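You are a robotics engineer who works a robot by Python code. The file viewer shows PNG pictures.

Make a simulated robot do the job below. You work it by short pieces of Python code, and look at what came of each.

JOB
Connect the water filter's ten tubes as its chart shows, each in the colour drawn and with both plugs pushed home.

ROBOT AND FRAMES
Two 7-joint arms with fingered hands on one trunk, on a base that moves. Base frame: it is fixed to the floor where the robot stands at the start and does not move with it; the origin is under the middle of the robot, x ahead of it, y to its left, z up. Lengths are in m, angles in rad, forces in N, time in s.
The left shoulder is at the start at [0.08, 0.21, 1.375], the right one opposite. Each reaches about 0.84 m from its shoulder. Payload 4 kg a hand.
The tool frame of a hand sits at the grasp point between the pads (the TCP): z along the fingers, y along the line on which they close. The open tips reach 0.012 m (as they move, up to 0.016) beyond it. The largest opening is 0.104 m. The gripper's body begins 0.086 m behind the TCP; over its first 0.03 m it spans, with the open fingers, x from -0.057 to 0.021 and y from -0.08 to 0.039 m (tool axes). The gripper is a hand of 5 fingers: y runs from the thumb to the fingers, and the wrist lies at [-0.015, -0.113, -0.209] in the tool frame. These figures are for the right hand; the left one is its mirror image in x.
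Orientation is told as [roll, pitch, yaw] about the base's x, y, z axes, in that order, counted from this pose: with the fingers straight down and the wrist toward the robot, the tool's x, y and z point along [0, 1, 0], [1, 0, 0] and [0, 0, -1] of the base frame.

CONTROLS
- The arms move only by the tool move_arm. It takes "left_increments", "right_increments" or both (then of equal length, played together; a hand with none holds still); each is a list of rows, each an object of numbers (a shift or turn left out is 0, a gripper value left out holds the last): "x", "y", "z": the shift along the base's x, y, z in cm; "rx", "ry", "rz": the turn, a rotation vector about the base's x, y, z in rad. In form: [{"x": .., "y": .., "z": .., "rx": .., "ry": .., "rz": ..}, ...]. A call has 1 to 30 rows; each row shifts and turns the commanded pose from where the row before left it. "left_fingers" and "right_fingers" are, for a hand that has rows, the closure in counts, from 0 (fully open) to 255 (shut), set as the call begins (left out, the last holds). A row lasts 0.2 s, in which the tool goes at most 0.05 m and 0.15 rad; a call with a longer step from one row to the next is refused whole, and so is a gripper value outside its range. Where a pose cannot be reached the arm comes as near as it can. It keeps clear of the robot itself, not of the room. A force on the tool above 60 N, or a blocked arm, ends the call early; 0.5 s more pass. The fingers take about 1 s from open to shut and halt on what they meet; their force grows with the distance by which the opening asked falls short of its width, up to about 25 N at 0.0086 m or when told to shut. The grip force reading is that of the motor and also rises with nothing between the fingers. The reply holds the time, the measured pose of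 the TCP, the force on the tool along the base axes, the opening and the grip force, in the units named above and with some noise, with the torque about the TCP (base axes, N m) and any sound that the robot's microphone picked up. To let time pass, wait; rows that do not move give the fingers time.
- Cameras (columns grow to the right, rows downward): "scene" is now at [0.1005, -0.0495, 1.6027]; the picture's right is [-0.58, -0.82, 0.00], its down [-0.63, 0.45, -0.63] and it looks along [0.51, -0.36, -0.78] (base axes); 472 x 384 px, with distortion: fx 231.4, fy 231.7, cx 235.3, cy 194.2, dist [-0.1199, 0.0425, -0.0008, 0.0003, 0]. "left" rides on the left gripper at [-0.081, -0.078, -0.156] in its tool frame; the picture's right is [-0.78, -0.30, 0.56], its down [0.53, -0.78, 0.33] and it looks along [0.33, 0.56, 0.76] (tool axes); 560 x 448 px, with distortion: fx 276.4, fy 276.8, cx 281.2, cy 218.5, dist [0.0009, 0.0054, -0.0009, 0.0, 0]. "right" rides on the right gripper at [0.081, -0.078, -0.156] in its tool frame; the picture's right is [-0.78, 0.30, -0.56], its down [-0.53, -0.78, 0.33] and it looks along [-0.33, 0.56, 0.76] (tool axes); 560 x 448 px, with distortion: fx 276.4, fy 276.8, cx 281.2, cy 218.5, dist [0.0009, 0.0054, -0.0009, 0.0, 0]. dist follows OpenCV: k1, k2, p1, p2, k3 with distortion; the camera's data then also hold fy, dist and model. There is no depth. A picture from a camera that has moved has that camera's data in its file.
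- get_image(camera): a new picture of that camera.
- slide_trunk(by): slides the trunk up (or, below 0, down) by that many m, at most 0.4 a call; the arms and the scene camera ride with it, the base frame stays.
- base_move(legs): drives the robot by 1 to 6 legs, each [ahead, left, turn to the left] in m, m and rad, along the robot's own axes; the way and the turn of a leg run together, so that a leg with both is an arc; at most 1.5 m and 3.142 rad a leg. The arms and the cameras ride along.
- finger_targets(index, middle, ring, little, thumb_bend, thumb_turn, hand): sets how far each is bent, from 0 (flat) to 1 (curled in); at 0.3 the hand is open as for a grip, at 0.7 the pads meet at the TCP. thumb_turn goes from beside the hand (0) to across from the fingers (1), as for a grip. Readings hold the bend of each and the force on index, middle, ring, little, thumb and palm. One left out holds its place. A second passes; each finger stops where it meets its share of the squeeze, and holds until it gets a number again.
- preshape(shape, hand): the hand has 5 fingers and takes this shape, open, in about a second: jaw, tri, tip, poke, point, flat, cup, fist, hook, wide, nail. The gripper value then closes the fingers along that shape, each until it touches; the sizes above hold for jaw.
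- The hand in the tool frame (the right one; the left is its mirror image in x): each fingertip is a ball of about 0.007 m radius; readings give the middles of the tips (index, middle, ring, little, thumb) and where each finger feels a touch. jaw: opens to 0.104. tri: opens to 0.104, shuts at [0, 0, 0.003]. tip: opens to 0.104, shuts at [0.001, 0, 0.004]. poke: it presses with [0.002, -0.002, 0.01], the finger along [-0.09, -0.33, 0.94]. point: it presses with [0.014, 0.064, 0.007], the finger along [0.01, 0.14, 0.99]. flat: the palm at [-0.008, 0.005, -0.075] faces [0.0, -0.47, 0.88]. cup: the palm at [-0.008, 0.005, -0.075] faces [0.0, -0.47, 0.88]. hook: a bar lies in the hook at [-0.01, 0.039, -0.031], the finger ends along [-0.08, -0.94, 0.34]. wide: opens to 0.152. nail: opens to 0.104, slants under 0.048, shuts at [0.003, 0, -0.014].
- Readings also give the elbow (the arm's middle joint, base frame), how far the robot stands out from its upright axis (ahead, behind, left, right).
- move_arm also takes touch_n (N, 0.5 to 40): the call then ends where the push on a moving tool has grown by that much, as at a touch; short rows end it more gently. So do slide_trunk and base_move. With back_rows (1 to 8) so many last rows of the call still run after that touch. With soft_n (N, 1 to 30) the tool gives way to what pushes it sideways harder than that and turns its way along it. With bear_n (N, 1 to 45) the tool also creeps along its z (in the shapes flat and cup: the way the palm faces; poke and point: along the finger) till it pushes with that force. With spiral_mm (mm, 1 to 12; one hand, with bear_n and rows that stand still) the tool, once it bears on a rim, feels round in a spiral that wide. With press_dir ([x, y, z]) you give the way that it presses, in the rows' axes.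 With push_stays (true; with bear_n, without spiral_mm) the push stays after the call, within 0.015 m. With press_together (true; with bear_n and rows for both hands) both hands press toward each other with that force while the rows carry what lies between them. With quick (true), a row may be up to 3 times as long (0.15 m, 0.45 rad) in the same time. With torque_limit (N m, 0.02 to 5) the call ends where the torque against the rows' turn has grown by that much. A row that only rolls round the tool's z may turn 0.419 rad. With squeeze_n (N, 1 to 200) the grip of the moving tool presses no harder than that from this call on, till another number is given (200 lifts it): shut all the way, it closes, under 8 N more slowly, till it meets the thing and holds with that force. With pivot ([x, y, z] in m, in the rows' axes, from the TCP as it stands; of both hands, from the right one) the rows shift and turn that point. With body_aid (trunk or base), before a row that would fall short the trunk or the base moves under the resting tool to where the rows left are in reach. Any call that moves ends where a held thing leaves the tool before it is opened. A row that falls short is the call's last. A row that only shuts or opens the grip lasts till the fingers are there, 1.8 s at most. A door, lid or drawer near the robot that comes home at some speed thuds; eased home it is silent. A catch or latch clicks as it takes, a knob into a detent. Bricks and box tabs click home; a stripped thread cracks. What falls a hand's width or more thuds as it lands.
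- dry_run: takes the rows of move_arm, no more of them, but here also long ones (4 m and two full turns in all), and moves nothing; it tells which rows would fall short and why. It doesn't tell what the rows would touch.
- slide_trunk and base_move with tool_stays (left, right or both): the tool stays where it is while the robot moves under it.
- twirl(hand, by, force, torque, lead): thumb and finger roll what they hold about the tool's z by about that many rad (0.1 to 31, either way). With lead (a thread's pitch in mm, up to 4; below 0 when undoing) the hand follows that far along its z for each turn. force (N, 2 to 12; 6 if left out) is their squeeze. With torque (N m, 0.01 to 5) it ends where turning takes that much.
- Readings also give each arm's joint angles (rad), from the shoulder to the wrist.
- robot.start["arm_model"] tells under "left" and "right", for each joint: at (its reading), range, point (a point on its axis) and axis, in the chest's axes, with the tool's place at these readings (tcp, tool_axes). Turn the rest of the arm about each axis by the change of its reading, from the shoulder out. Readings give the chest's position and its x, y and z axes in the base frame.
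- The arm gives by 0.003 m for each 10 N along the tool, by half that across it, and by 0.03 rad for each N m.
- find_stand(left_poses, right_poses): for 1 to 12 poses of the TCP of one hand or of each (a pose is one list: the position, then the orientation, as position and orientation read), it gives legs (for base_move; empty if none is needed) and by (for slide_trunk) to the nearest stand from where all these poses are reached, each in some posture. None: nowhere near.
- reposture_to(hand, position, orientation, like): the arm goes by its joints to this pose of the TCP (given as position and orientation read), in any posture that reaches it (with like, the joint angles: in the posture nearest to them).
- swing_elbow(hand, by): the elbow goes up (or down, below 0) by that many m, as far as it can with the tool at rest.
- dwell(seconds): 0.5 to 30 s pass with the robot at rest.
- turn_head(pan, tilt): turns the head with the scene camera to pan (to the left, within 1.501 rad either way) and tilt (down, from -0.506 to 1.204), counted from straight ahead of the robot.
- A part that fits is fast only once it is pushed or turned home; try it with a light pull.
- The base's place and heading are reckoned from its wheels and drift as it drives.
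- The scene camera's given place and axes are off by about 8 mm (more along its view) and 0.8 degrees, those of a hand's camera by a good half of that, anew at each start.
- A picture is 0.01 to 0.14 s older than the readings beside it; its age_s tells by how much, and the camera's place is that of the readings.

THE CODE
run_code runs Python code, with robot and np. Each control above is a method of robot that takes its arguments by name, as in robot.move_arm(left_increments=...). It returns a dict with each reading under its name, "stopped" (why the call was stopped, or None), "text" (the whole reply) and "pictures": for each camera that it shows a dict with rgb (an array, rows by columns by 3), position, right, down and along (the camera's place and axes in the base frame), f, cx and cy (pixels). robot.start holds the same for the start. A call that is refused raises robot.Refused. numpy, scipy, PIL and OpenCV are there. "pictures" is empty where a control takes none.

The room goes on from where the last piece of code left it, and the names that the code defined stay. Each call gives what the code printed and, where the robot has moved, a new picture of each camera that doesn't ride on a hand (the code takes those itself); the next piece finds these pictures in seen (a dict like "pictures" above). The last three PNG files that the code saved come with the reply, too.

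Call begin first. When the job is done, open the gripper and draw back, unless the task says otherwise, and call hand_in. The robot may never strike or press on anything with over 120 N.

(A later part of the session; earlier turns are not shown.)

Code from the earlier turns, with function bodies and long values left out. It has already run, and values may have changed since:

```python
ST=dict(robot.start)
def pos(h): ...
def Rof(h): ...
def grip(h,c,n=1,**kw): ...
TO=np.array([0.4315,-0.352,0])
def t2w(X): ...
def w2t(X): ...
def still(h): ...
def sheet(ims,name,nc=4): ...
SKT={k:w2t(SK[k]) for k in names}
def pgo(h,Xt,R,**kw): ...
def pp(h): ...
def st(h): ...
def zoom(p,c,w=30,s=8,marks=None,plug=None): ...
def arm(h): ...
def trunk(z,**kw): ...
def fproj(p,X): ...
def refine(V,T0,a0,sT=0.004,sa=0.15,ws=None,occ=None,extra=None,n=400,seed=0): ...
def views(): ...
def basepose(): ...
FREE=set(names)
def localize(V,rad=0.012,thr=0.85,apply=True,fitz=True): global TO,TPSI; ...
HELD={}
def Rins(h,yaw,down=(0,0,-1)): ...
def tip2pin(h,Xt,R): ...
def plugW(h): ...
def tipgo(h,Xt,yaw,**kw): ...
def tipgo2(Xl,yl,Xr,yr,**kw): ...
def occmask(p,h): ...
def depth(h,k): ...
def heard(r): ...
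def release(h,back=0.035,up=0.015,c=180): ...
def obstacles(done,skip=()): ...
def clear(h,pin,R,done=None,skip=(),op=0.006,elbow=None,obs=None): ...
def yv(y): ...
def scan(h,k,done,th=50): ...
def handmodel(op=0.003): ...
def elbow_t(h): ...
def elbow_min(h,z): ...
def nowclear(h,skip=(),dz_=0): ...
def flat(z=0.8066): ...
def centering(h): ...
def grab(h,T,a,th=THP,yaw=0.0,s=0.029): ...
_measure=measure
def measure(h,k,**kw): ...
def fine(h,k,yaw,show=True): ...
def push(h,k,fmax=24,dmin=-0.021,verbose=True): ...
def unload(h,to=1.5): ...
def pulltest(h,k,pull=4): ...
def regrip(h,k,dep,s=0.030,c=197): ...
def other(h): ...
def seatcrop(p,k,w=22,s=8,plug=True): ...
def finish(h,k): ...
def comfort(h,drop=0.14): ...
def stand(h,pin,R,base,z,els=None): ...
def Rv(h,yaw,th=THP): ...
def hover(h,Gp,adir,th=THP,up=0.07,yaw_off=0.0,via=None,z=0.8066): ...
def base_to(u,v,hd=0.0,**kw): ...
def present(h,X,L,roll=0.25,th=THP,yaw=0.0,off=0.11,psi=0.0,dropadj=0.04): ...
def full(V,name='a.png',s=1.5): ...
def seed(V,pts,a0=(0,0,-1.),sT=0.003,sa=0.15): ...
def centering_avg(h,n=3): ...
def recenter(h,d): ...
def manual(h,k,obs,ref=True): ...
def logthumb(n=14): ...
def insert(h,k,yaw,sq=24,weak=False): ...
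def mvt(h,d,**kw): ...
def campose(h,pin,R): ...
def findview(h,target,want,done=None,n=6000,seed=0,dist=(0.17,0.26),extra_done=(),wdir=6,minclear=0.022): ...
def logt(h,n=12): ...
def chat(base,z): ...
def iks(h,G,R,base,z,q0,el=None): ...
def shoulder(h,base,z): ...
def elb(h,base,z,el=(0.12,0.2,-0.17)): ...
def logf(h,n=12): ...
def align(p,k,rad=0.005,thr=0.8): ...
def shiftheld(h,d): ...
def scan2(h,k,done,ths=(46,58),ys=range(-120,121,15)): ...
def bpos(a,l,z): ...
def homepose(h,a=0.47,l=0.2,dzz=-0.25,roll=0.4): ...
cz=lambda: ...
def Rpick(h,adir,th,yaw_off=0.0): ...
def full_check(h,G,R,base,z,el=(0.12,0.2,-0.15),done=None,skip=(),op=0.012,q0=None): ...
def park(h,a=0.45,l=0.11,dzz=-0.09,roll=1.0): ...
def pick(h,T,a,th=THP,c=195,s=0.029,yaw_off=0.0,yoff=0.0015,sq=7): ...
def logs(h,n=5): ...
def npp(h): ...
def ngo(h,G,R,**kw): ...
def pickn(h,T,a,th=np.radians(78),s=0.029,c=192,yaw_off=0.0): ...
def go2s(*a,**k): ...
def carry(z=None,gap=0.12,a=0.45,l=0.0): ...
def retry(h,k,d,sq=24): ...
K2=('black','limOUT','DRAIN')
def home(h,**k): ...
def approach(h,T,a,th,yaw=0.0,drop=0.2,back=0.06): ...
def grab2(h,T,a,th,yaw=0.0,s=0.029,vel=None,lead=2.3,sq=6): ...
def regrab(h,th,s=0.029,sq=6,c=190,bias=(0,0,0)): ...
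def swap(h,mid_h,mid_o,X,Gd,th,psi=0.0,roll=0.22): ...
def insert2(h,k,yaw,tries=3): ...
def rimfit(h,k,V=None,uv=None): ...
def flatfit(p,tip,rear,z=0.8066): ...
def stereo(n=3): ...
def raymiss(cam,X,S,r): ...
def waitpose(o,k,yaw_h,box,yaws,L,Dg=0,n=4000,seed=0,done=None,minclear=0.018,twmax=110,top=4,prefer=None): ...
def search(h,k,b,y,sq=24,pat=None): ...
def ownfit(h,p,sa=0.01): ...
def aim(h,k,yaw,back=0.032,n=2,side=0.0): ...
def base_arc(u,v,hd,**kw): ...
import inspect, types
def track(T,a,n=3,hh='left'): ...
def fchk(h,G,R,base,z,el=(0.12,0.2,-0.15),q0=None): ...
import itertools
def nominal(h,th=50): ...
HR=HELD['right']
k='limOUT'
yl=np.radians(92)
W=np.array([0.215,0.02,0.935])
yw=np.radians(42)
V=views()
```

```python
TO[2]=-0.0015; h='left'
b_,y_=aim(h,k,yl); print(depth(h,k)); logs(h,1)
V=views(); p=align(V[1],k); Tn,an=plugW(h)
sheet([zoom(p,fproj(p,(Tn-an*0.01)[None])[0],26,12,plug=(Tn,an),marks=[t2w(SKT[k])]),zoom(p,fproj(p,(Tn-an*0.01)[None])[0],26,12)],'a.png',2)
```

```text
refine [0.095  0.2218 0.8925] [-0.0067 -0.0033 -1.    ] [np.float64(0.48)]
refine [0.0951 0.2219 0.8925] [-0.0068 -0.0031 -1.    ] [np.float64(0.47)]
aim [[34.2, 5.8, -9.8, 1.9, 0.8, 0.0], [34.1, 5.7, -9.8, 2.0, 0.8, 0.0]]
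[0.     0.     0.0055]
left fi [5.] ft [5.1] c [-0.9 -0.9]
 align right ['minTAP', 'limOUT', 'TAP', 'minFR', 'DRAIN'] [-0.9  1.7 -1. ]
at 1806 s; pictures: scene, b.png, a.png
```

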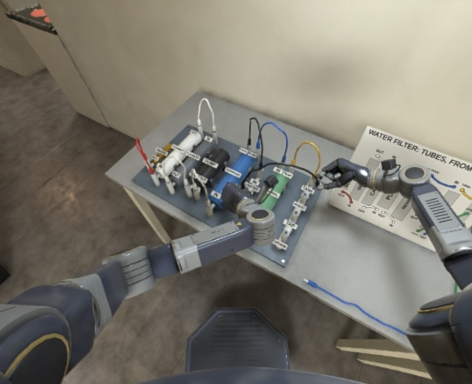

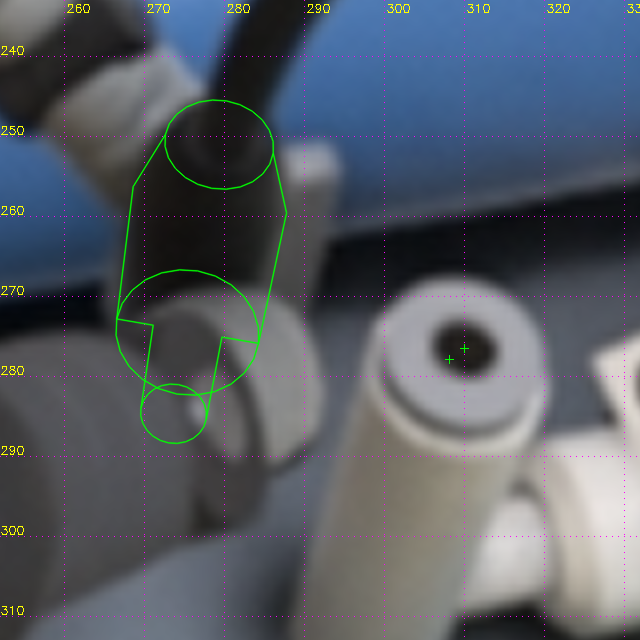

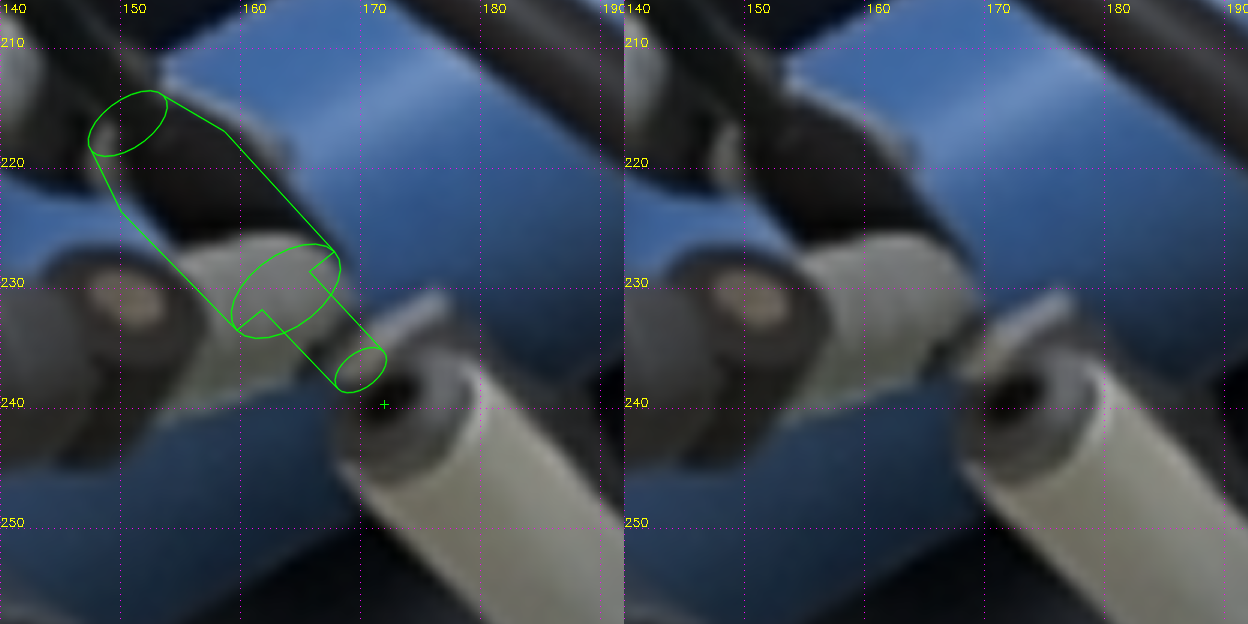

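```python
res=search(h,k,b_,y_); print('RESULT',res); st(h); logs('right',1)
V=views(); sheet([seatcrop(p,k) for p in V[:2]]+[seatcrop(p,k,plug=False) for p in V[:2]],'a.png',4)
```

```text
(0, 0) push limOUT rim 2.2/0 2.7/-1 0.8/0 0.4/4 | lat [-1.4  0.7] [0.2 0.3]
(1.9, 0) push limOUT rim 2.1/0 1.7/1 1.6/5 | lat [2.  1.3] [-0.2 -0.1]
(-1.9, 0) push limOUT rim 1.4/0 1.1/3 0.5/4 | lat [-2.3  1.4] [0.7 0.1]
(0.9, 1.6) push limOUT rim 2.0/3 2.0/4 | lat [1.5 3.2] [-0.4 -0.2]
(-0.9, 1.6) push limOUT rim 1.7/0 1.4/3 1.1/5 | lat [-0.3  1. ] [-0.4  0.1]
(-0.9, -1.6) push limOUT rim 1.8/1 1.3/3 -0.2/5 | lat [-1.3 -0.8] [-0.8  0.2]
(0.9, -1.6) push limOUT rim 2.1/1 1.0/5 | lat [ 1.2 -0. ] [-1.   0.8]
(3.7, 0) push limOUT rim 2.2/1 1.8/2 0.2/4 | lat [4.2 1.2] [-1.  -0.5]
(-3.7, 0) push limOUT rim 2.3/-0 0.6/2 0.3/3 0.0/4 | lat [-3.6 -1.2] [-0.   0.5]
(2.8, 1.6) push limOUT rim 0.5/1 0.1/4 | lat [1.9 2.4] [ 0.6 -0.2]
(2.8, -1.6) push limOUT rim 1.5/0 0.4/4 | lat [ 4.  -1.3] [-1.4  0.4]
(-2.8, -1.6) push limOUT rim 0.7/0 0.8/2 0.5/3 -1.4/7 | lat [-2.  -0.6] [1.1 0.3]
(-2.8, 1.6) push limOUT rim -0.1/2 -1.5/4 | lat [-3.5  1.1] [-0.7  0.7]
(0, 3.2) push limOUT rim 0.1/1 0.2/3 -0.2/5 | lat [-0.4  3.5] [-0.1  0.2]
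(0, -3.2) push limOUT deep 0.4/0 -0.6/1 -3.2/-0 -3.4/2 -5.8/4 -5.7/5 -10.0/5 | lat [ 0.1 -2.4] [-0.5  0.9]
push limOUT force -10.3/5 -11.7/6 -13.0/6 -13.3/8 -13.6/9 -16.9/10 -17.1/11 -18.7/14 -18.9/16 -18.9/18 -19.2/21 -19.4/22 -20.1/25 | lat [-1.5 -1.2] [-2.4  1. ]
RESULT force
left pp [0.1275 0.2247 0.8869] F [-2.1, 1.5, 25.2] gap 0.0083 gf 24.1 ff [34.0, 0.0, 0.0, 0.0, 31.4, 0.0] tips [-0.0015, 0.009, 0.0029] [-0.0045, -0.0072, 0.0018] [('left_touch', [[-0.0012, 0.0071, 0.0036], None, None, None, [-0.003, -0.0067, 0.004]])]
right fi [5.4] ft [5.5] c [-0.9  0.3]
at 1858 s; pictures: scene, a.png
```

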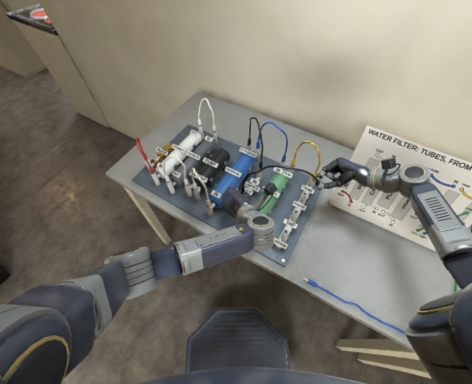

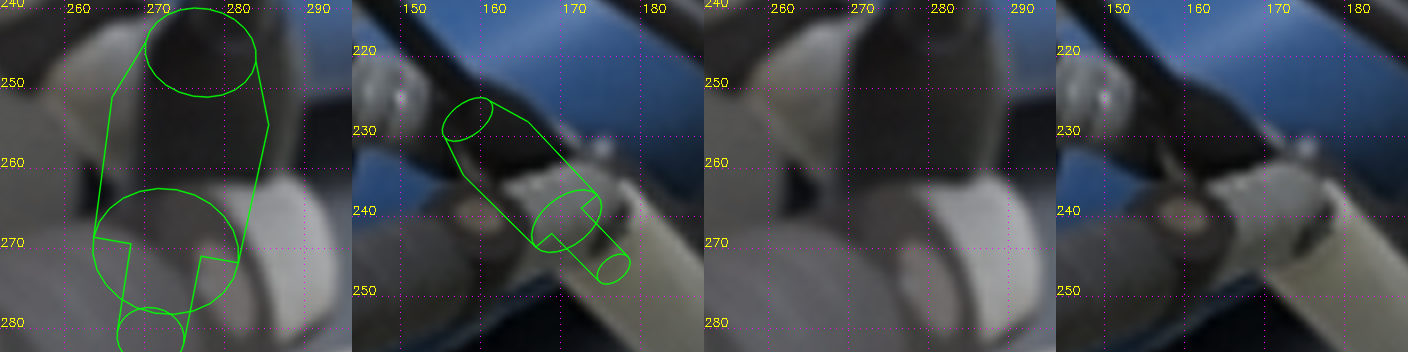

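```python
unload(h); st(h); print(depth(h,k))
V=views(); c0=t2w(SKT[k]+[0,0,0.012])
sheet([zoom(V[0],fproj(V[0],c0[None])[0],36,10,marks=[t2w(SKT[k])]),zoom(align(V[1],k),fproj(V[1],c0[None])[0],26,14,marks=[t2w(SKT[k])])],'a.png',2)
```

```text
left pp [0.1278 0.2248 0.8886] F [2.8, 1.1, -0.7] gap 0.0081 gf 24.3 ff [22.4, 0.0, 0.0, 0.0, 21.8, 0.0] tips [-0.0015, 0.009, 0.0029] [-0.0043, -0.0072, 0.0018] [('left_touch', [[-0.0014, 0.0074, 0.003], None, None, None, [-0.0033, -0.0066, 0.0023]])]
[-0.0016 -0.0013 -0.0183]
 align right ['minTAP', 'TAP', 'minFR', 'DRAIN'] [-1.   2.2  0.9]
Traceback (most recent call last):
  File "code278", line 3, in <module>
    sheet([zoom(V[0],fproj(V[0],c0[None])[0],36,10,marks=[t2w(SKT[k])]),zoom(align(V[1],k),fproj(V[1],c0[None])[0],26,14,marks=[t2w(SKT[k])])],'a.png',2)
    ~~~~~^^^^^^^^^^^^^^^^^^^^^^^^^^^^^^^^^^^^^^^^^^^^^^^^^^^^^^^^^^^^^^^^^^^^^^^^^^^^^^^^^^^^^^^^^^^^^^^^^^^^^^^^^^^^^^^^^^^^^^^^^^^^^^^^^^^^^^^^^^^^^^^^
  File "code10", line 21, in sheet
    Image.fromarray(np.vstack([np.hstack(ims[i:i+nc]) for i in range(0,len(ims),nc)])).save(name)
                               ~~~~~~~~~^^^^^^^^^^^^^
ValueError: all the input array dimensions except for the concatenation axis must match exactly, but along dimension 0, the array at index 0 has size 720 and the array at index 1 has size 728
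at 1860 s; pictures: scene
```

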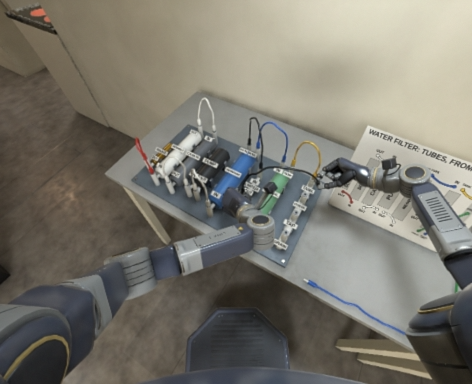

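```python
p=align(V[1],k); Ts=t2w(SKT[k]); dn=np.array([0,0,-1.])
def gam(im,g=0.6): return (255*(im/255.)**g).astype(np.uint8)
sheet([gam(zoom(V[0],fproj(V[0],c0[None])[0]-[0,10],40,8,marks=[Ts])),gam(zoom(p,fproj(p,c0[None])[0],20,16,marks=[Ts])),gam(zoom(p,fproj(p,c0[None])[0],20,16,plug=(Ts,dn)))],'a.png',3)
```

```text
align right ['minTAP', 'TAP', 'minFR', 'DRAIN'] [-1.   2.2  0.9]
at 1860 s; pictures: a.png
```

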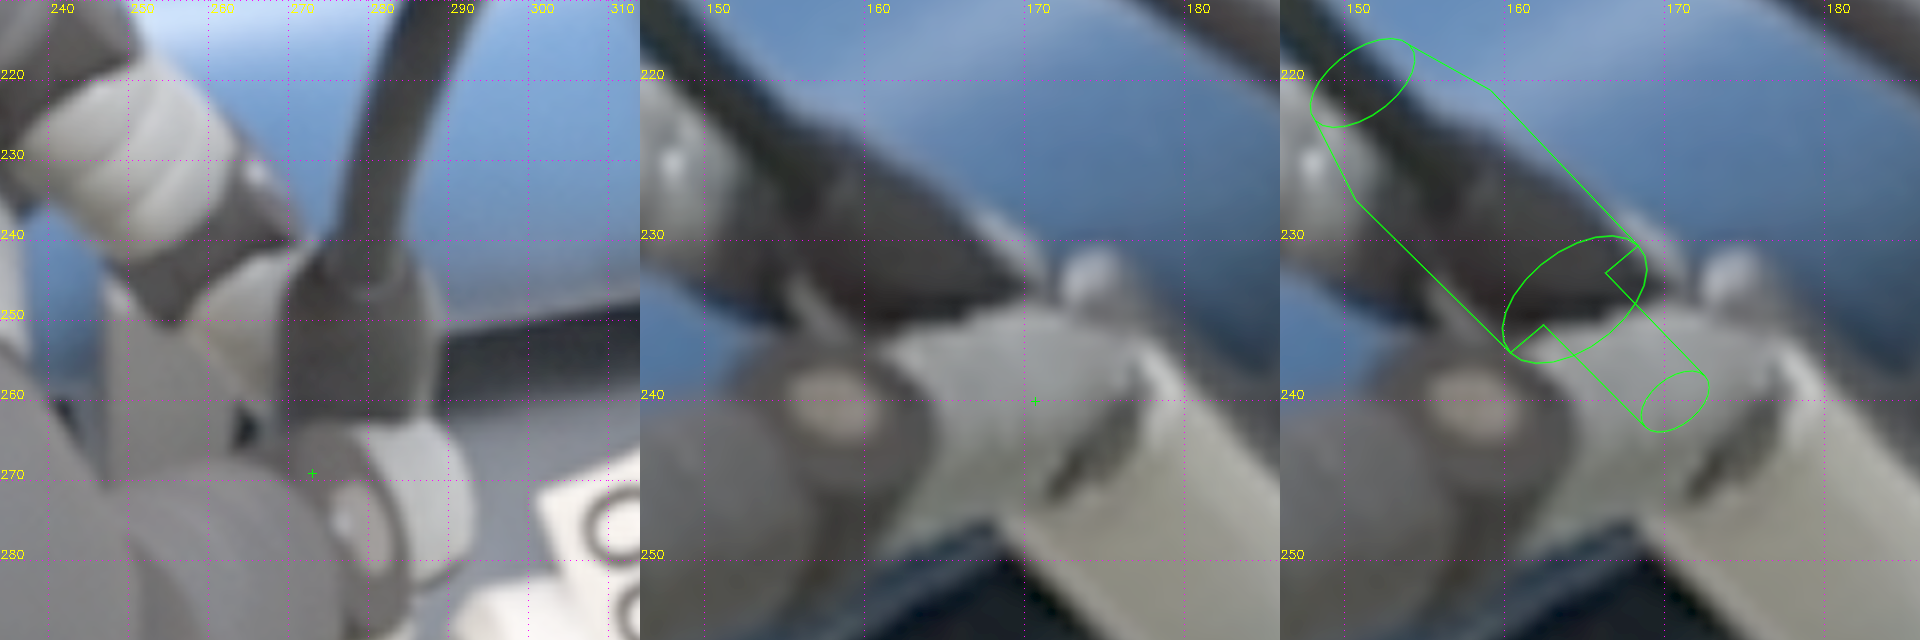

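```python
R=Rof(h); p0=pp(h); grip(h,200,1,squeeze_n=5); pgo(h,p0+[0,0,0.013],R,step=0.005); still(h)
V=views(); p=align(V[1],k)
Tn,an=refine([V[0],p],Ts+dn*0.009,dn,sT=0.002,sa=0.03,occ=[occmask(q_,h) for q_ in (V[0],p)],n=400); print('plug rel socket',np.round((w2t(Tn)-SKT[k])*1000,1))
sheet([gam(zoom(V[0],fproj(V[0],c0[None])[0]-[0,10],40,8,plug=(Tn,an))),gam(zoom(p,fproj(p,c0[None])[0],20,16,plug=(Tn,an))),gam(zoom(p,fproj(p,c0[None])[0],20,16))],'a.png',3); st(h)
```

```text
 align right ['minTAP', 'TAP', 'minFR', 'DRAIN'] [-1.   2.1  0.9]
refine [0.126  0.2288 0.8718] [-0.0059  0.0277 -0.9996] [np.float64(0.39), np.float64(0.46)]
plug rel socket [ -1.3   2.  -10.9]
left pp [0.1277 0.2257 0.9023] F [-0.2, -0.2, -0.8] gap 0.024 gf 0.1 ff [0.1, 0.1, 0.1, 0.1, 0.1, 0.1] tips [-0.0004, 0.0185, 0.0038] [0.0003, -0.0199, 0.0034] [('left_touch', [[-0.0014, 0.0074, 0.003], None, None, None, [-0.0033, -0.0066, 0.0023]])]
at 1863 s; pictures: scene, a.png
```

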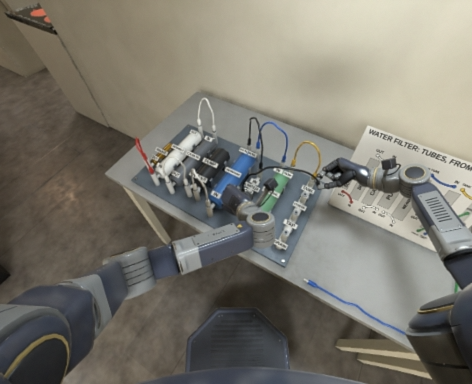

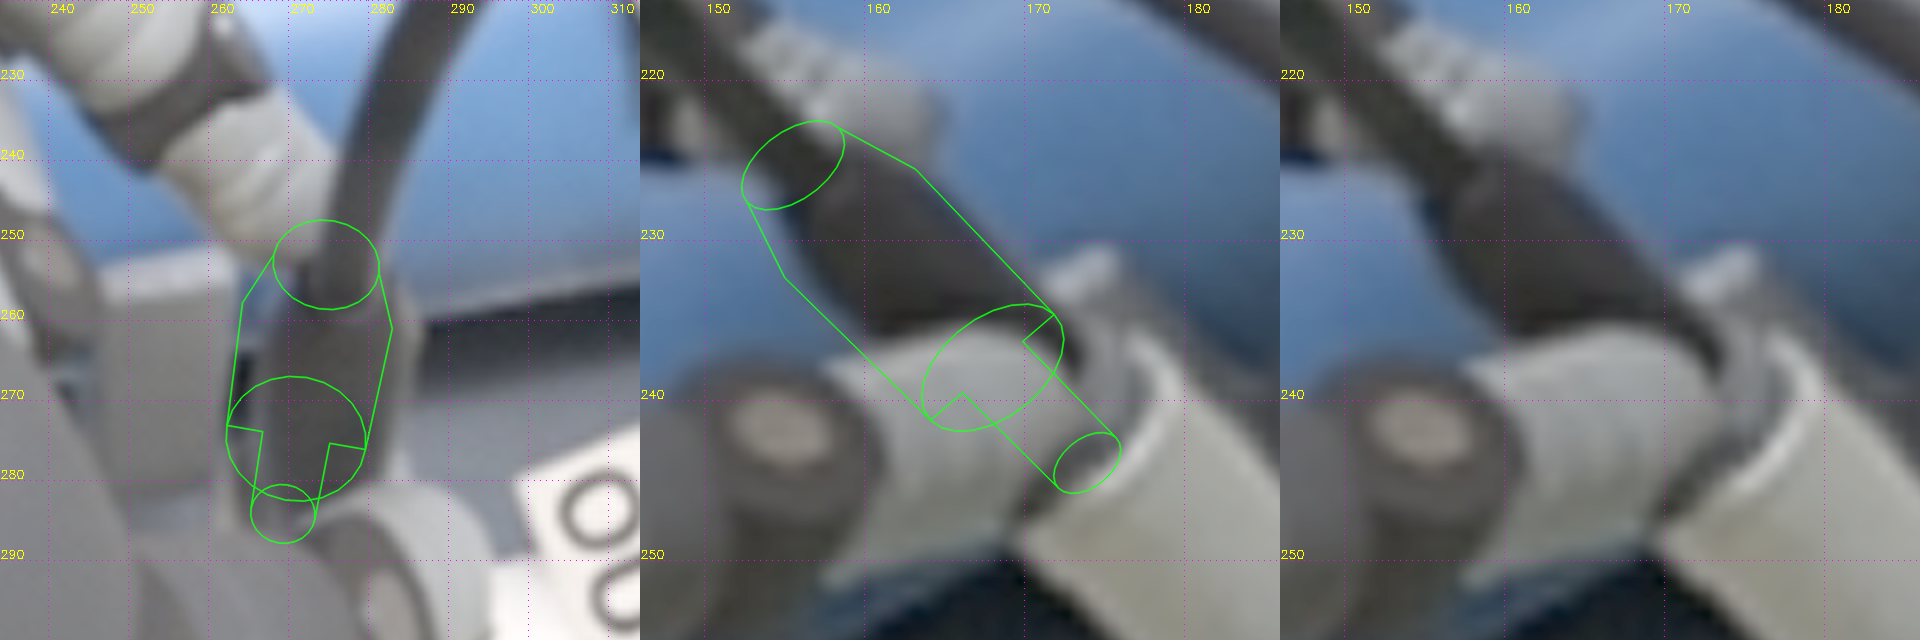

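```python
pgo(h,pp(h)+[0.0005,0,-0.003],R,step=0.003)
r=grip(h,255,1,squeeze_n=4); print(heard(r)); r=grip(h,255,2,squeeze_n=24); print(heard(r)); st(h)
HELD[h]=((t2w(np.r_[pp(h)[:2],SKT[k][2]-0.012])-pos(h))@Rof(h),np.array([0,0,-1.])@Rof(h))
res=push(h,k,fmax=22,dmin=-0.025); unload(h); st(h)
V=views(); p=align(V[1],k); sheet([gam(zoom(V[0],fproj(V[0],c0[None])[0]-[0,10],40,8)),gam(zoom(p,fproj(p,c0[None])[0],20,16,plug=(Ts+dn*0.014,dn))),gam(zoom(p,fproj(p,c0[None])[0],20,16))],'a.png',3)
```

```text
left pp [0.1279 0.2237 0.8977] F [-1.5, -0.5, 0.1] gap 0.0024 gf 24.1 ff [24.0, 0.1, 0.0, 0.0, 24.6, 0.1] tips [-0.0013, 0.0111, 0.0052] [-0.0009, -0.0101, 0.0026] [('left_touch', [[-0.0017, 0.0076, 0.0049], None, None, None, [0.0001, -0.0053, 0.0034]])]
push limOUT snap -12.3/2 -11.9/4 -12.3/9 -11.5/10 -14.7/9 heard: snap | lat [ 1.7 -2.3] [-2.8  0. ]
left pp [0.1289 0.2237 0.8963] F [1.1, 1.2, 0.4] gap 0.0024 gf 23.8 ff [24.6, 0.0, 0.1, 0.0, 24.8, 0.0] tips [-0.0013, 0.0111, 0.0052] [-0.0009, -0.0101, 0.0026] [('left_touch', [[-0.0025, 0.0078, 0.0054], None, None, None, [-0.0005, -0.0051, 0.0023]])]
 align right ['minTAP', 'TAP', 'minFR', 'DRAIN'] [-1.1  2.1  0.9]
at 1870 s; pictures: scene, a.png
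```

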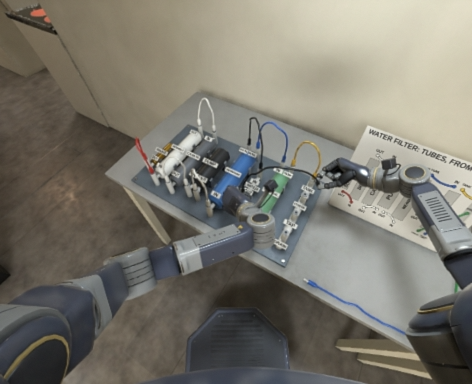

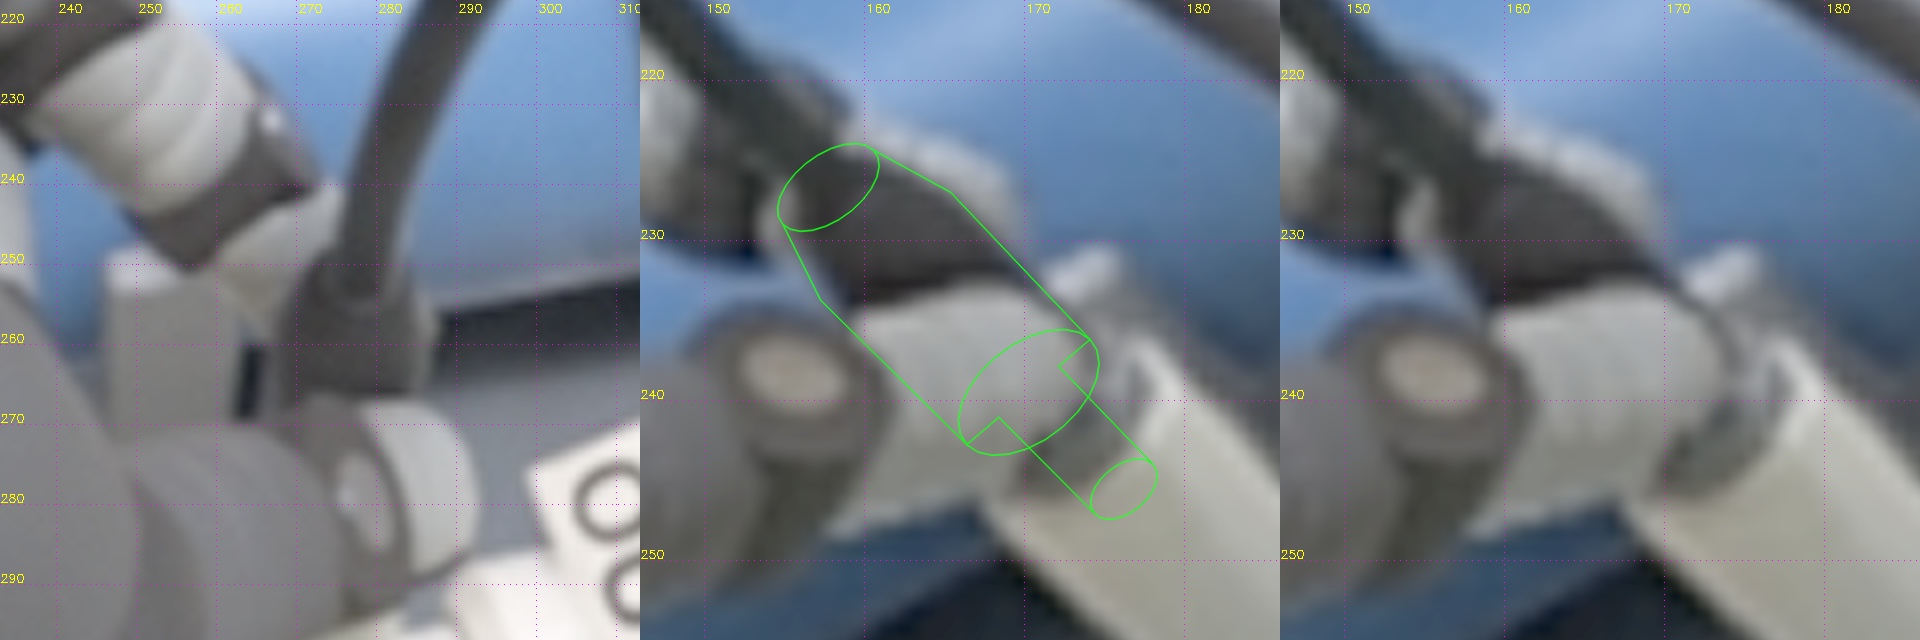

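```python
finish(h,k); release(h,back=0.04,up=0.025,c=190); FREE.discard(k); logs('right',1); print(nowclear('left',skip=[k]))
V=views(); full(V)
```

```text
pull limOUT F -5.3 moved mm 1.0 depth -12.4 
push limOUT force -12.5/-1 -12.0/2 -12.4/4 -13.4/8 -13.4/10 -14.5/11 -14.8/14 | lat [ 1.5 -3.1] [-0.6  1.7]
right fi [5.6] ft [5.5] c [-0.4  0.2]
(0.049, 'curl', 'arch pumpOUT')
at 1880 s; pictures: scene, a.png
```

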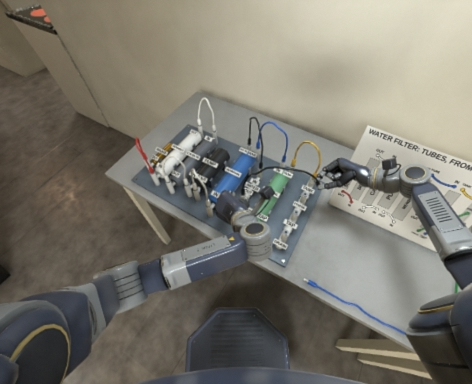

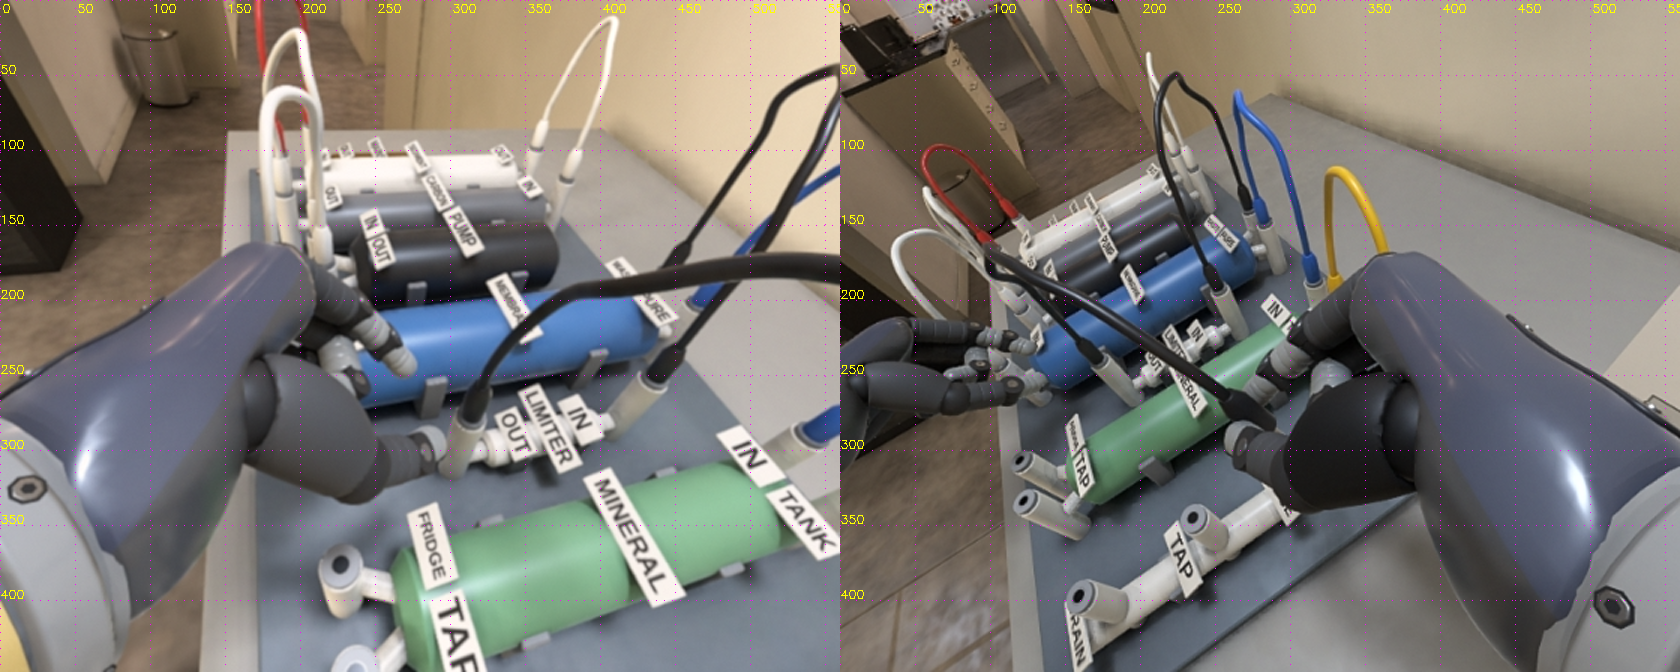

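```python
R=Rof('left'); pgo('left',[0.07,0.2,1.08],R,step=0.02); print(nowclear('left'))
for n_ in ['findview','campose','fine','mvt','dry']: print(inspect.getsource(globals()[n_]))
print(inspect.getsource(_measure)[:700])
HELD['right']=HR
out=[]
for bu,bv,hd,z,yr in itertools.product((-0.33,-0.37),(-0.1,-0.03,0.05),(0,0.2),(1.14,1.19),(0,10,20)):
    R=Rins('right',np.radians(yr)); q,e,m,el,wr=fchk('right',tip2pin('right',SKT['DRAIN']-[0,0,0.005],R),R,(bu,bv,hd),z,el=(0.1,0.2,-0.2))
    if e<0.003 and m>0.2 and q[5]<-0.2: out.append((bu,bv,hd,z,yr,np.round(q,2),round(m,2),np.round(el,2)))
for c in out: print(*c)
print(ST['text'][-900:] if 'text' in ST else '')
```

```text
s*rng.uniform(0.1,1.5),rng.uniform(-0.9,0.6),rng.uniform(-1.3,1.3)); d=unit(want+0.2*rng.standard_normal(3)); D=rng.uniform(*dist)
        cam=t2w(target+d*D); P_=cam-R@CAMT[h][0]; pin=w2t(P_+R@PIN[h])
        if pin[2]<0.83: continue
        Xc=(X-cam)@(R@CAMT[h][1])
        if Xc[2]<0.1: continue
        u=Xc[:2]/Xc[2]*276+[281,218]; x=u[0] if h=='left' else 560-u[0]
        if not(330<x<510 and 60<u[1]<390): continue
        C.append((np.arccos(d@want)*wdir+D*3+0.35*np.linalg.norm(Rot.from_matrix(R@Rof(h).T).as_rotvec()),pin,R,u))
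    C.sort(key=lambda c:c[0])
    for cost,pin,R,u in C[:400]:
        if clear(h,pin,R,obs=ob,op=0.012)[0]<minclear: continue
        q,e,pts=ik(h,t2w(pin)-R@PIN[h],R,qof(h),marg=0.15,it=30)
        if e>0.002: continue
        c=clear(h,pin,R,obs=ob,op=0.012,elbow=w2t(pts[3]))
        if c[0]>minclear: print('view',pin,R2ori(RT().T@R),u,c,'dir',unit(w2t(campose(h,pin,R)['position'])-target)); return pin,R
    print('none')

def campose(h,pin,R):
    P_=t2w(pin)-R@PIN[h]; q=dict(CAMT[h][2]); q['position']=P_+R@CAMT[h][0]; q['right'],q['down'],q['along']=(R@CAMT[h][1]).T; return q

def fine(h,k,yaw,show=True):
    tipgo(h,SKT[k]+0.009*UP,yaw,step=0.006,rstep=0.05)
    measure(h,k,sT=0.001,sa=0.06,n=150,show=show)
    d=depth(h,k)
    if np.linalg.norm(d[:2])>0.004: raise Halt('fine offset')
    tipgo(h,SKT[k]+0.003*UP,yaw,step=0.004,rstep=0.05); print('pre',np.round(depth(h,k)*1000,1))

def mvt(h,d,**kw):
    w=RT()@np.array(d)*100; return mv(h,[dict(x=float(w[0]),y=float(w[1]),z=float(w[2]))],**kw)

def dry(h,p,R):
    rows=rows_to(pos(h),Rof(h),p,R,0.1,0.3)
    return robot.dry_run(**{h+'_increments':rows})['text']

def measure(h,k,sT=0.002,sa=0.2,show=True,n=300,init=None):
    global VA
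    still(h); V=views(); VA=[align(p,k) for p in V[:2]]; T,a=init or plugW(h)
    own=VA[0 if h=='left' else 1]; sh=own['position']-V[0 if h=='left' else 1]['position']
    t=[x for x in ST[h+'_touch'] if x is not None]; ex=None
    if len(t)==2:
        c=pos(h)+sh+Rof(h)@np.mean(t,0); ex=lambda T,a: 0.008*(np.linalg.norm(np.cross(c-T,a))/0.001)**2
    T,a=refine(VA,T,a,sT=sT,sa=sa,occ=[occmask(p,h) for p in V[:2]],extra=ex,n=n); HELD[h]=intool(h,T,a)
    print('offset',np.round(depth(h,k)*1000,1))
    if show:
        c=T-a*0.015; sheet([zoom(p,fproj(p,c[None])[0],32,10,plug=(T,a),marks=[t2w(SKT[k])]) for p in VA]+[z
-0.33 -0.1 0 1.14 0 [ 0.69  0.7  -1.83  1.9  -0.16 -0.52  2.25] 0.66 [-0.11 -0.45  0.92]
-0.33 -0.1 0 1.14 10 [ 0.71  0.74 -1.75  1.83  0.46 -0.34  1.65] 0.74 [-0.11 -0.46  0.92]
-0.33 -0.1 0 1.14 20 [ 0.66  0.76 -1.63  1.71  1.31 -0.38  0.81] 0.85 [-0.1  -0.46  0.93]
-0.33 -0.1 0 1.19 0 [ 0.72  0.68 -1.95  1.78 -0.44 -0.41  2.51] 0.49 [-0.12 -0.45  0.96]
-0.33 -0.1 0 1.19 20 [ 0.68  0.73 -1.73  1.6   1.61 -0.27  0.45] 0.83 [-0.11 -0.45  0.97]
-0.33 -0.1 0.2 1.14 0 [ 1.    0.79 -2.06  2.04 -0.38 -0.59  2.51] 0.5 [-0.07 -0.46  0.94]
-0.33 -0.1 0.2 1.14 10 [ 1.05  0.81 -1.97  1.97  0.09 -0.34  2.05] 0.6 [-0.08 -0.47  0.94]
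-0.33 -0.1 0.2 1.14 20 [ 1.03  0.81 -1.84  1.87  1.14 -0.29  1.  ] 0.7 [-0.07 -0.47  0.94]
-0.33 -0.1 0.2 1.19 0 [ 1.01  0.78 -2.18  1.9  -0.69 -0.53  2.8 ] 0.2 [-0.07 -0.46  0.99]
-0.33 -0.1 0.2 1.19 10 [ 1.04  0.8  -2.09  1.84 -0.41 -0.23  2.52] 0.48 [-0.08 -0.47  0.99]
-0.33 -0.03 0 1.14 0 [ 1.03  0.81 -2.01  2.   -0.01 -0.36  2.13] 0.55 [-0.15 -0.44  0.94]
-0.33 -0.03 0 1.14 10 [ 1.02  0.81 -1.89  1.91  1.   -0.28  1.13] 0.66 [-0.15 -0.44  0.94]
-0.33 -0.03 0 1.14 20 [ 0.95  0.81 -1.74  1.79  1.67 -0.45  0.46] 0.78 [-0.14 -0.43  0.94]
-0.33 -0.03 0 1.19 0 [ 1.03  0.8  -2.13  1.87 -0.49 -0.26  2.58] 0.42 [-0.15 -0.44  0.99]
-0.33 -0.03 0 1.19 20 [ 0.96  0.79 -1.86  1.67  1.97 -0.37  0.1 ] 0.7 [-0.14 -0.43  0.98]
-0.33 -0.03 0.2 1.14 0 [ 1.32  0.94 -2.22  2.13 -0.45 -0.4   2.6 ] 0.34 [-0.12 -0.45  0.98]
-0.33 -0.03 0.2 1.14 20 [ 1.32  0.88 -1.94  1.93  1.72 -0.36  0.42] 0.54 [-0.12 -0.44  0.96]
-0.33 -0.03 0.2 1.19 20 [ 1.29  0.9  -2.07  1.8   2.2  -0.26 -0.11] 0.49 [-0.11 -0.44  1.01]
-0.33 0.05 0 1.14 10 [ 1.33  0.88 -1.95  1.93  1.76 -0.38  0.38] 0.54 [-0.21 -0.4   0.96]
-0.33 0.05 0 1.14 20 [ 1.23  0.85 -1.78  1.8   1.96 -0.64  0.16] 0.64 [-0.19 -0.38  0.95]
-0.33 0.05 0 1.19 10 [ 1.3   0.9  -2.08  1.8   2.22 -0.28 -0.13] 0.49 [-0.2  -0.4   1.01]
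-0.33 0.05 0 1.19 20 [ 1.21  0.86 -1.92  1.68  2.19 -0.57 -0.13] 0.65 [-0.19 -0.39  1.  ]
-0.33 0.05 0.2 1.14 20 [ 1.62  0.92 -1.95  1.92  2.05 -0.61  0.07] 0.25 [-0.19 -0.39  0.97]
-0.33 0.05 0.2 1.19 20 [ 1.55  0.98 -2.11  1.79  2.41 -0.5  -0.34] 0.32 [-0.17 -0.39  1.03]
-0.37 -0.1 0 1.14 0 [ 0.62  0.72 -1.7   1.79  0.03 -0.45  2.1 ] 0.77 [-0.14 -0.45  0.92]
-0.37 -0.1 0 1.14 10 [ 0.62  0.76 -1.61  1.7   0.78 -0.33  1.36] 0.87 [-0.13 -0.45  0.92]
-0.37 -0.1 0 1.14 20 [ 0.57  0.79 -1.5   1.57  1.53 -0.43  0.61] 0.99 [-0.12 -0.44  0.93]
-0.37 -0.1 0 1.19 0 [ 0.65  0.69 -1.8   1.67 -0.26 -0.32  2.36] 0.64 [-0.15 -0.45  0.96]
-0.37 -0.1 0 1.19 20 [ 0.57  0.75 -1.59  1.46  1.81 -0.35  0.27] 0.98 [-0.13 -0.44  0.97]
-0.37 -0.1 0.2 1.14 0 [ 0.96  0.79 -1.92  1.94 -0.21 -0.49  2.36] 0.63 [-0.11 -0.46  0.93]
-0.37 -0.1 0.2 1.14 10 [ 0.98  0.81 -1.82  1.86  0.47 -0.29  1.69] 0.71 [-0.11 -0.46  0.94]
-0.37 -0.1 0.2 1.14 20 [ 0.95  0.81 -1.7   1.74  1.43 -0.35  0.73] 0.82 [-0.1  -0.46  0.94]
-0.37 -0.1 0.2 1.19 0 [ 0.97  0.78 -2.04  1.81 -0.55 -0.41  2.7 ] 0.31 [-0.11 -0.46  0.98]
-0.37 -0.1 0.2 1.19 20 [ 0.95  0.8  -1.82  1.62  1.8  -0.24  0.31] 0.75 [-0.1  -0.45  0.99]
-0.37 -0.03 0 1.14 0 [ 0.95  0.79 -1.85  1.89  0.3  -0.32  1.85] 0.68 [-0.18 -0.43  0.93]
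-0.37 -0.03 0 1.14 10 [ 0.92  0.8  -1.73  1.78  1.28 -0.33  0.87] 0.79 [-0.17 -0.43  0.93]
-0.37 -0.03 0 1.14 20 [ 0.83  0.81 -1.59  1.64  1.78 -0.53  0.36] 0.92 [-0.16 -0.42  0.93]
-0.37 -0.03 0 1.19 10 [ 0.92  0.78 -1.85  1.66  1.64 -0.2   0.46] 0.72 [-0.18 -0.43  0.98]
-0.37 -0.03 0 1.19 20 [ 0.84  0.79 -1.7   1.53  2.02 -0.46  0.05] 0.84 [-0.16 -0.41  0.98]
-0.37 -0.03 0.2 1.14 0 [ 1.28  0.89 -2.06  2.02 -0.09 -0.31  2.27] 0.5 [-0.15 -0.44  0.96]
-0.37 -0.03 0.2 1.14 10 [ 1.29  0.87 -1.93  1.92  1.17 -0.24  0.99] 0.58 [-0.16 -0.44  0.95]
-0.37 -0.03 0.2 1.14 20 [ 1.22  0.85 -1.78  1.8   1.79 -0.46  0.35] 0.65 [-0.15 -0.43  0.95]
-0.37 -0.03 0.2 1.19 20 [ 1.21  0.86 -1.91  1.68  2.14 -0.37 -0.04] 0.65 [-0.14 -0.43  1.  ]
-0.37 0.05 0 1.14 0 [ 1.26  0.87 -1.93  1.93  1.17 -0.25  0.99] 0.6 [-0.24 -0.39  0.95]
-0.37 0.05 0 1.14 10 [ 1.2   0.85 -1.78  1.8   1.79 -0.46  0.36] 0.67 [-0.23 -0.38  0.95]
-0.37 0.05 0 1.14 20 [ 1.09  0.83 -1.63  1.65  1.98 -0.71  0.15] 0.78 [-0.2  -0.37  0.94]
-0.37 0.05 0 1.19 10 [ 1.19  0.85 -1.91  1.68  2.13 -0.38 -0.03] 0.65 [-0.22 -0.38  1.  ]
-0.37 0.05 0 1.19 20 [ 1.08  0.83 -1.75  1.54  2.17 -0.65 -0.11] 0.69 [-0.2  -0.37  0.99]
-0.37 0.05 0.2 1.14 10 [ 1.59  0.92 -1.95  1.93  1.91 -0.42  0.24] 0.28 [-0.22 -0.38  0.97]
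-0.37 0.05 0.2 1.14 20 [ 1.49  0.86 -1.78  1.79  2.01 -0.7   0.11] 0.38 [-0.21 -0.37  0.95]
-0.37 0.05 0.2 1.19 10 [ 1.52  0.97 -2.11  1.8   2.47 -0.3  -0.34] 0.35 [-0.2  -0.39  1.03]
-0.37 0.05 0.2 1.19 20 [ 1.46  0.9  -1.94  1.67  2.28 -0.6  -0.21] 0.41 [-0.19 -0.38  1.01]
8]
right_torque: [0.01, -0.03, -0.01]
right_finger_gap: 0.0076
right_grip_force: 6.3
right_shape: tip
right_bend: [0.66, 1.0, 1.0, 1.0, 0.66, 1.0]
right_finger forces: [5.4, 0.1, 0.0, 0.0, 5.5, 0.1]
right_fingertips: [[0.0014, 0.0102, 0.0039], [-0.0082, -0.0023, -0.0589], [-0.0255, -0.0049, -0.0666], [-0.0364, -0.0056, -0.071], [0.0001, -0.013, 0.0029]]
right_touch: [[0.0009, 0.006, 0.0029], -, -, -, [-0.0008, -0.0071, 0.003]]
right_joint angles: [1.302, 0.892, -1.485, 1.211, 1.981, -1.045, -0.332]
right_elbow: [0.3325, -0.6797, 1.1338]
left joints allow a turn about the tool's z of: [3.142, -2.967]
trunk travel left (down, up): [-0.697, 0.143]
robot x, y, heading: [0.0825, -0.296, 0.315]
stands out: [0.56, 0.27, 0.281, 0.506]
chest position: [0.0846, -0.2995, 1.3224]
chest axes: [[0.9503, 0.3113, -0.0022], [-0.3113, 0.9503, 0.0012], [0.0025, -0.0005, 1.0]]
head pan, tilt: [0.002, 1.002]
at 1883 s; pictures: scene
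```

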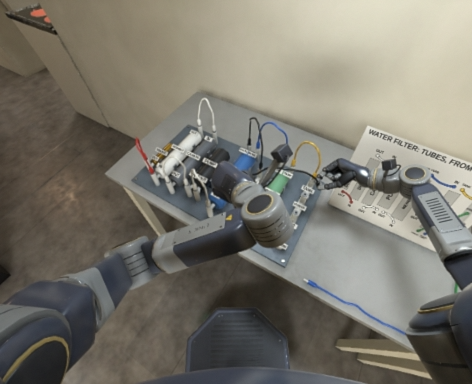

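```python
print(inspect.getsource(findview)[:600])
pgo('left',[0.02,0.22,1.17],Rof('left'),step=0.03)
G,R=homepose('left',a=0.38,l=0.24,dzz=-0.12,roll=0.6); pgo('left',G,R,step=0.035,rstep=0.1); arm('left')
HELD['right']=nominal('right',56); tipgo('right',[0.135,0.02,0.95],np.radians(28),step=0.015,rstep=0.05); HELD['right']=HR; logs('right',1); arm('right')
base_arc(-0.37,0.05,0.1,tool_stays='right'); arm('right'); logs('right',1); print(pp('left'),pp('right'),nowclear('left'))
```

```text
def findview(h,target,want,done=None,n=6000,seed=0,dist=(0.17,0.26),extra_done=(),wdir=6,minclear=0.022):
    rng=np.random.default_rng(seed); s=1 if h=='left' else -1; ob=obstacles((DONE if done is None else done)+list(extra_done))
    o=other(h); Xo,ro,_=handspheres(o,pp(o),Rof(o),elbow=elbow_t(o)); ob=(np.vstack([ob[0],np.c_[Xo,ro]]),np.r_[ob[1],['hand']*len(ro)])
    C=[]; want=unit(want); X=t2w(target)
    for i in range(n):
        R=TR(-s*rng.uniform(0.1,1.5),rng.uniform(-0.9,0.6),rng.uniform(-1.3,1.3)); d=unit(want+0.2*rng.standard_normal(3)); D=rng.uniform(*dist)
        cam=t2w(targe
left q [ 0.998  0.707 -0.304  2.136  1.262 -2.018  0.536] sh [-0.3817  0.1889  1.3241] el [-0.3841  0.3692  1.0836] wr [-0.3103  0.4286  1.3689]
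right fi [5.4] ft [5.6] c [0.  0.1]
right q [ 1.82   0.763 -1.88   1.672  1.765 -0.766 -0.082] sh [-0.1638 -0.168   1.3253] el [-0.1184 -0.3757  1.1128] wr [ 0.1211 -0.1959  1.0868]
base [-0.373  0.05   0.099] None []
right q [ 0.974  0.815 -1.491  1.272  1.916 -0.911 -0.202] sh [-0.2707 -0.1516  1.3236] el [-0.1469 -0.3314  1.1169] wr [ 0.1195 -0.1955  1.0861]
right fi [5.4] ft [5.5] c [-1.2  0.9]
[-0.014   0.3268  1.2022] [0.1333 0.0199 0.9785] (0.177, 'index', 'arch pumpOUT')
at 1894 s; pictures: scene
```

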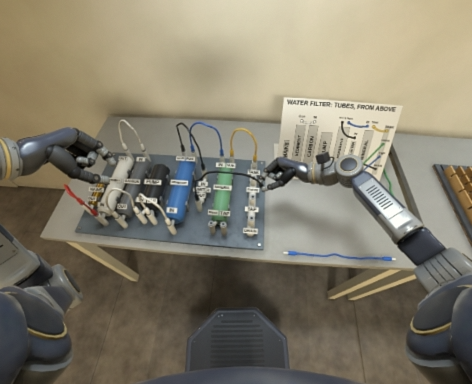

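```python
comfort('left',0.1); arm('left')
V=views(); localize(V,rad=0.015); print(basepose())
k='DRAIN'; h='right'
for sd in (0,1):
    r_=findview('left',SKT[k],[-0.5,0.65,0.55],extra_done=[K2],seed=sd,dist=(0.2,0.28),minclear=0.03)
    if r_: 
        VP=r_; q,e,m,el,wr=fchk('left',VP[0],VP[1],(-0.373,0.05,0.1),1.18,el=(0.05,0.25,-0.1)); print(np.round(q,2),e,m,el,wr)
```

```text
left q [ 1.676  1.241 -1.154  2.136  1.709 -1.262  0.606] sh [-0.3127  0.2668  1.3244] el [-0.3875  0.5383  1.2192] wr [-0.1427  0.4501  1.3699]
loc n 7 d [ 0.0015 -0.0025  0.0002 -0.0009] med 0.56 max 0.71 TOz -0.0013
(np.float64(-0.3749463422264212), np.float64(0.051442811639235565), np.float64(0.09967453302505605))
view [-0.0325  0.1862  0.8613] [-0.7349  0.3778  0.3905] [463.0901 167.6472] (0.042, 'palm', 'plug memIN') dir [-0.473   0.6332  0.6126]
[ 1.41  1.21 -2.15  2.23  0.65 -0.74  1.8 ] 4.3779856365090207e-10 0.3347082931548373 [-0.3113  0.5514  1.0839] [-0.1385  0.3092  1.0403]
view [-0.0321  0.1845  0.8616] [-0.6177  0.3152  0.2636] [448.886  129.0863] (0.033, 'curl', 'plug memIN') dir [-0.4932  0.58    0.6483]
[ 1.34  1.17 -2.05  2.22  0.75 -0.86  1.55] 3.7500145191765576e-10 0.34831009675981006 [-0.2944  0.5467  1.0726] [-0.1225  0.3008  1.0532]
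at 1896 s; pictures: scene
```

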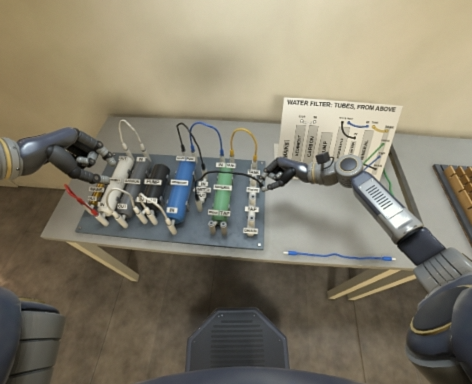

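```python
Pv,Rvw=VP; Pv=Pv+[-0.005,0,0.01]
pgo('left',[-0.07,0.2,1.12],Rvw,step=0.03,rstep=0.1); arm('left')
trunk(1.18,tool_stays='right'); arm('right'); logs('right',1); print(pp('left'),nowclear('left'))
pgo('left',Pv+[-0.02,0,0.02],Rvw,step=0.025); pgo('left',Pv,Rvw,step=0.02); arm('left'); print(nowclear('left'))
comfort('right',0.21); arm('right')
yr=np.radians(12); tipgo('right',SKT[k]+[0,0,0.035],yr,step=0.012,rstep=0.04); arm('right'); logs('right',2); print(depth('right',k),nowclear('right',skip=[k]))
V=views(); localize(V,rad=0.008); full(V)
```

```text
left q [ 1.438  1.229 -1.501  2.468  1.243 -1.264  1.454] sh [-0.3144  0.2679  1.3206] el [-0.325   0.5504  1.2184] wr [-0.1615  0.3163  1.3127]
right q [ 0.991  1.082 -1.408  1.532  1.936 -0.942  0.178] sh [-0.2726 -0.1498  1.1845] el [-0.1225 -0.3671  1.0409] wr [ 0.1179 -0.1926  1.0876]
right fi [5.9] ft [5.9] c [0.4 2.3]
[-0.0698  0.199   0.9818] (0.081, 'curl', 'arch pumpOUT')
left q [ 1.461  0.991 -1.979  2.248  0.775 -1.023  1.363] sh [-0.3152  0.2679  1.1825] el [-0.331   0.5232  1.0245] wr [-0.13    0.3028  1.0627]
(0.038, 'curl', 'plug memIN')
right q [ 0.883  0.826 -1.061  1.532  1.62  -1.208  0.243] sh [-0.2736 -0.1499  1.1828] el [-0.1343 -0.3134  0.9724] wr [ 0.1169 -0.1931  1.0858]
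right q [ 1.358  0.192 -1.264  1.843  1.318 -1.187  0.293] sh [-0.2744 -0.1493  1.183 ] el [-0.2766 -0.2043  0.8874] wr [ 0.0006 -0.1828  1.002 ]
right fi [5.1 5.1] ft [5.2 5.1] c [ 0.2 -0.1]
[-0.0022 -0.0006  0.0366] (0.032, 'forearm', 'table')
loc n 5 d [ 0.0005 -0.0014  0.0011  0.0028] med 0.61 max 1.63 TOz -0.0002
at 1908 s; pictures: scene, a.png
```

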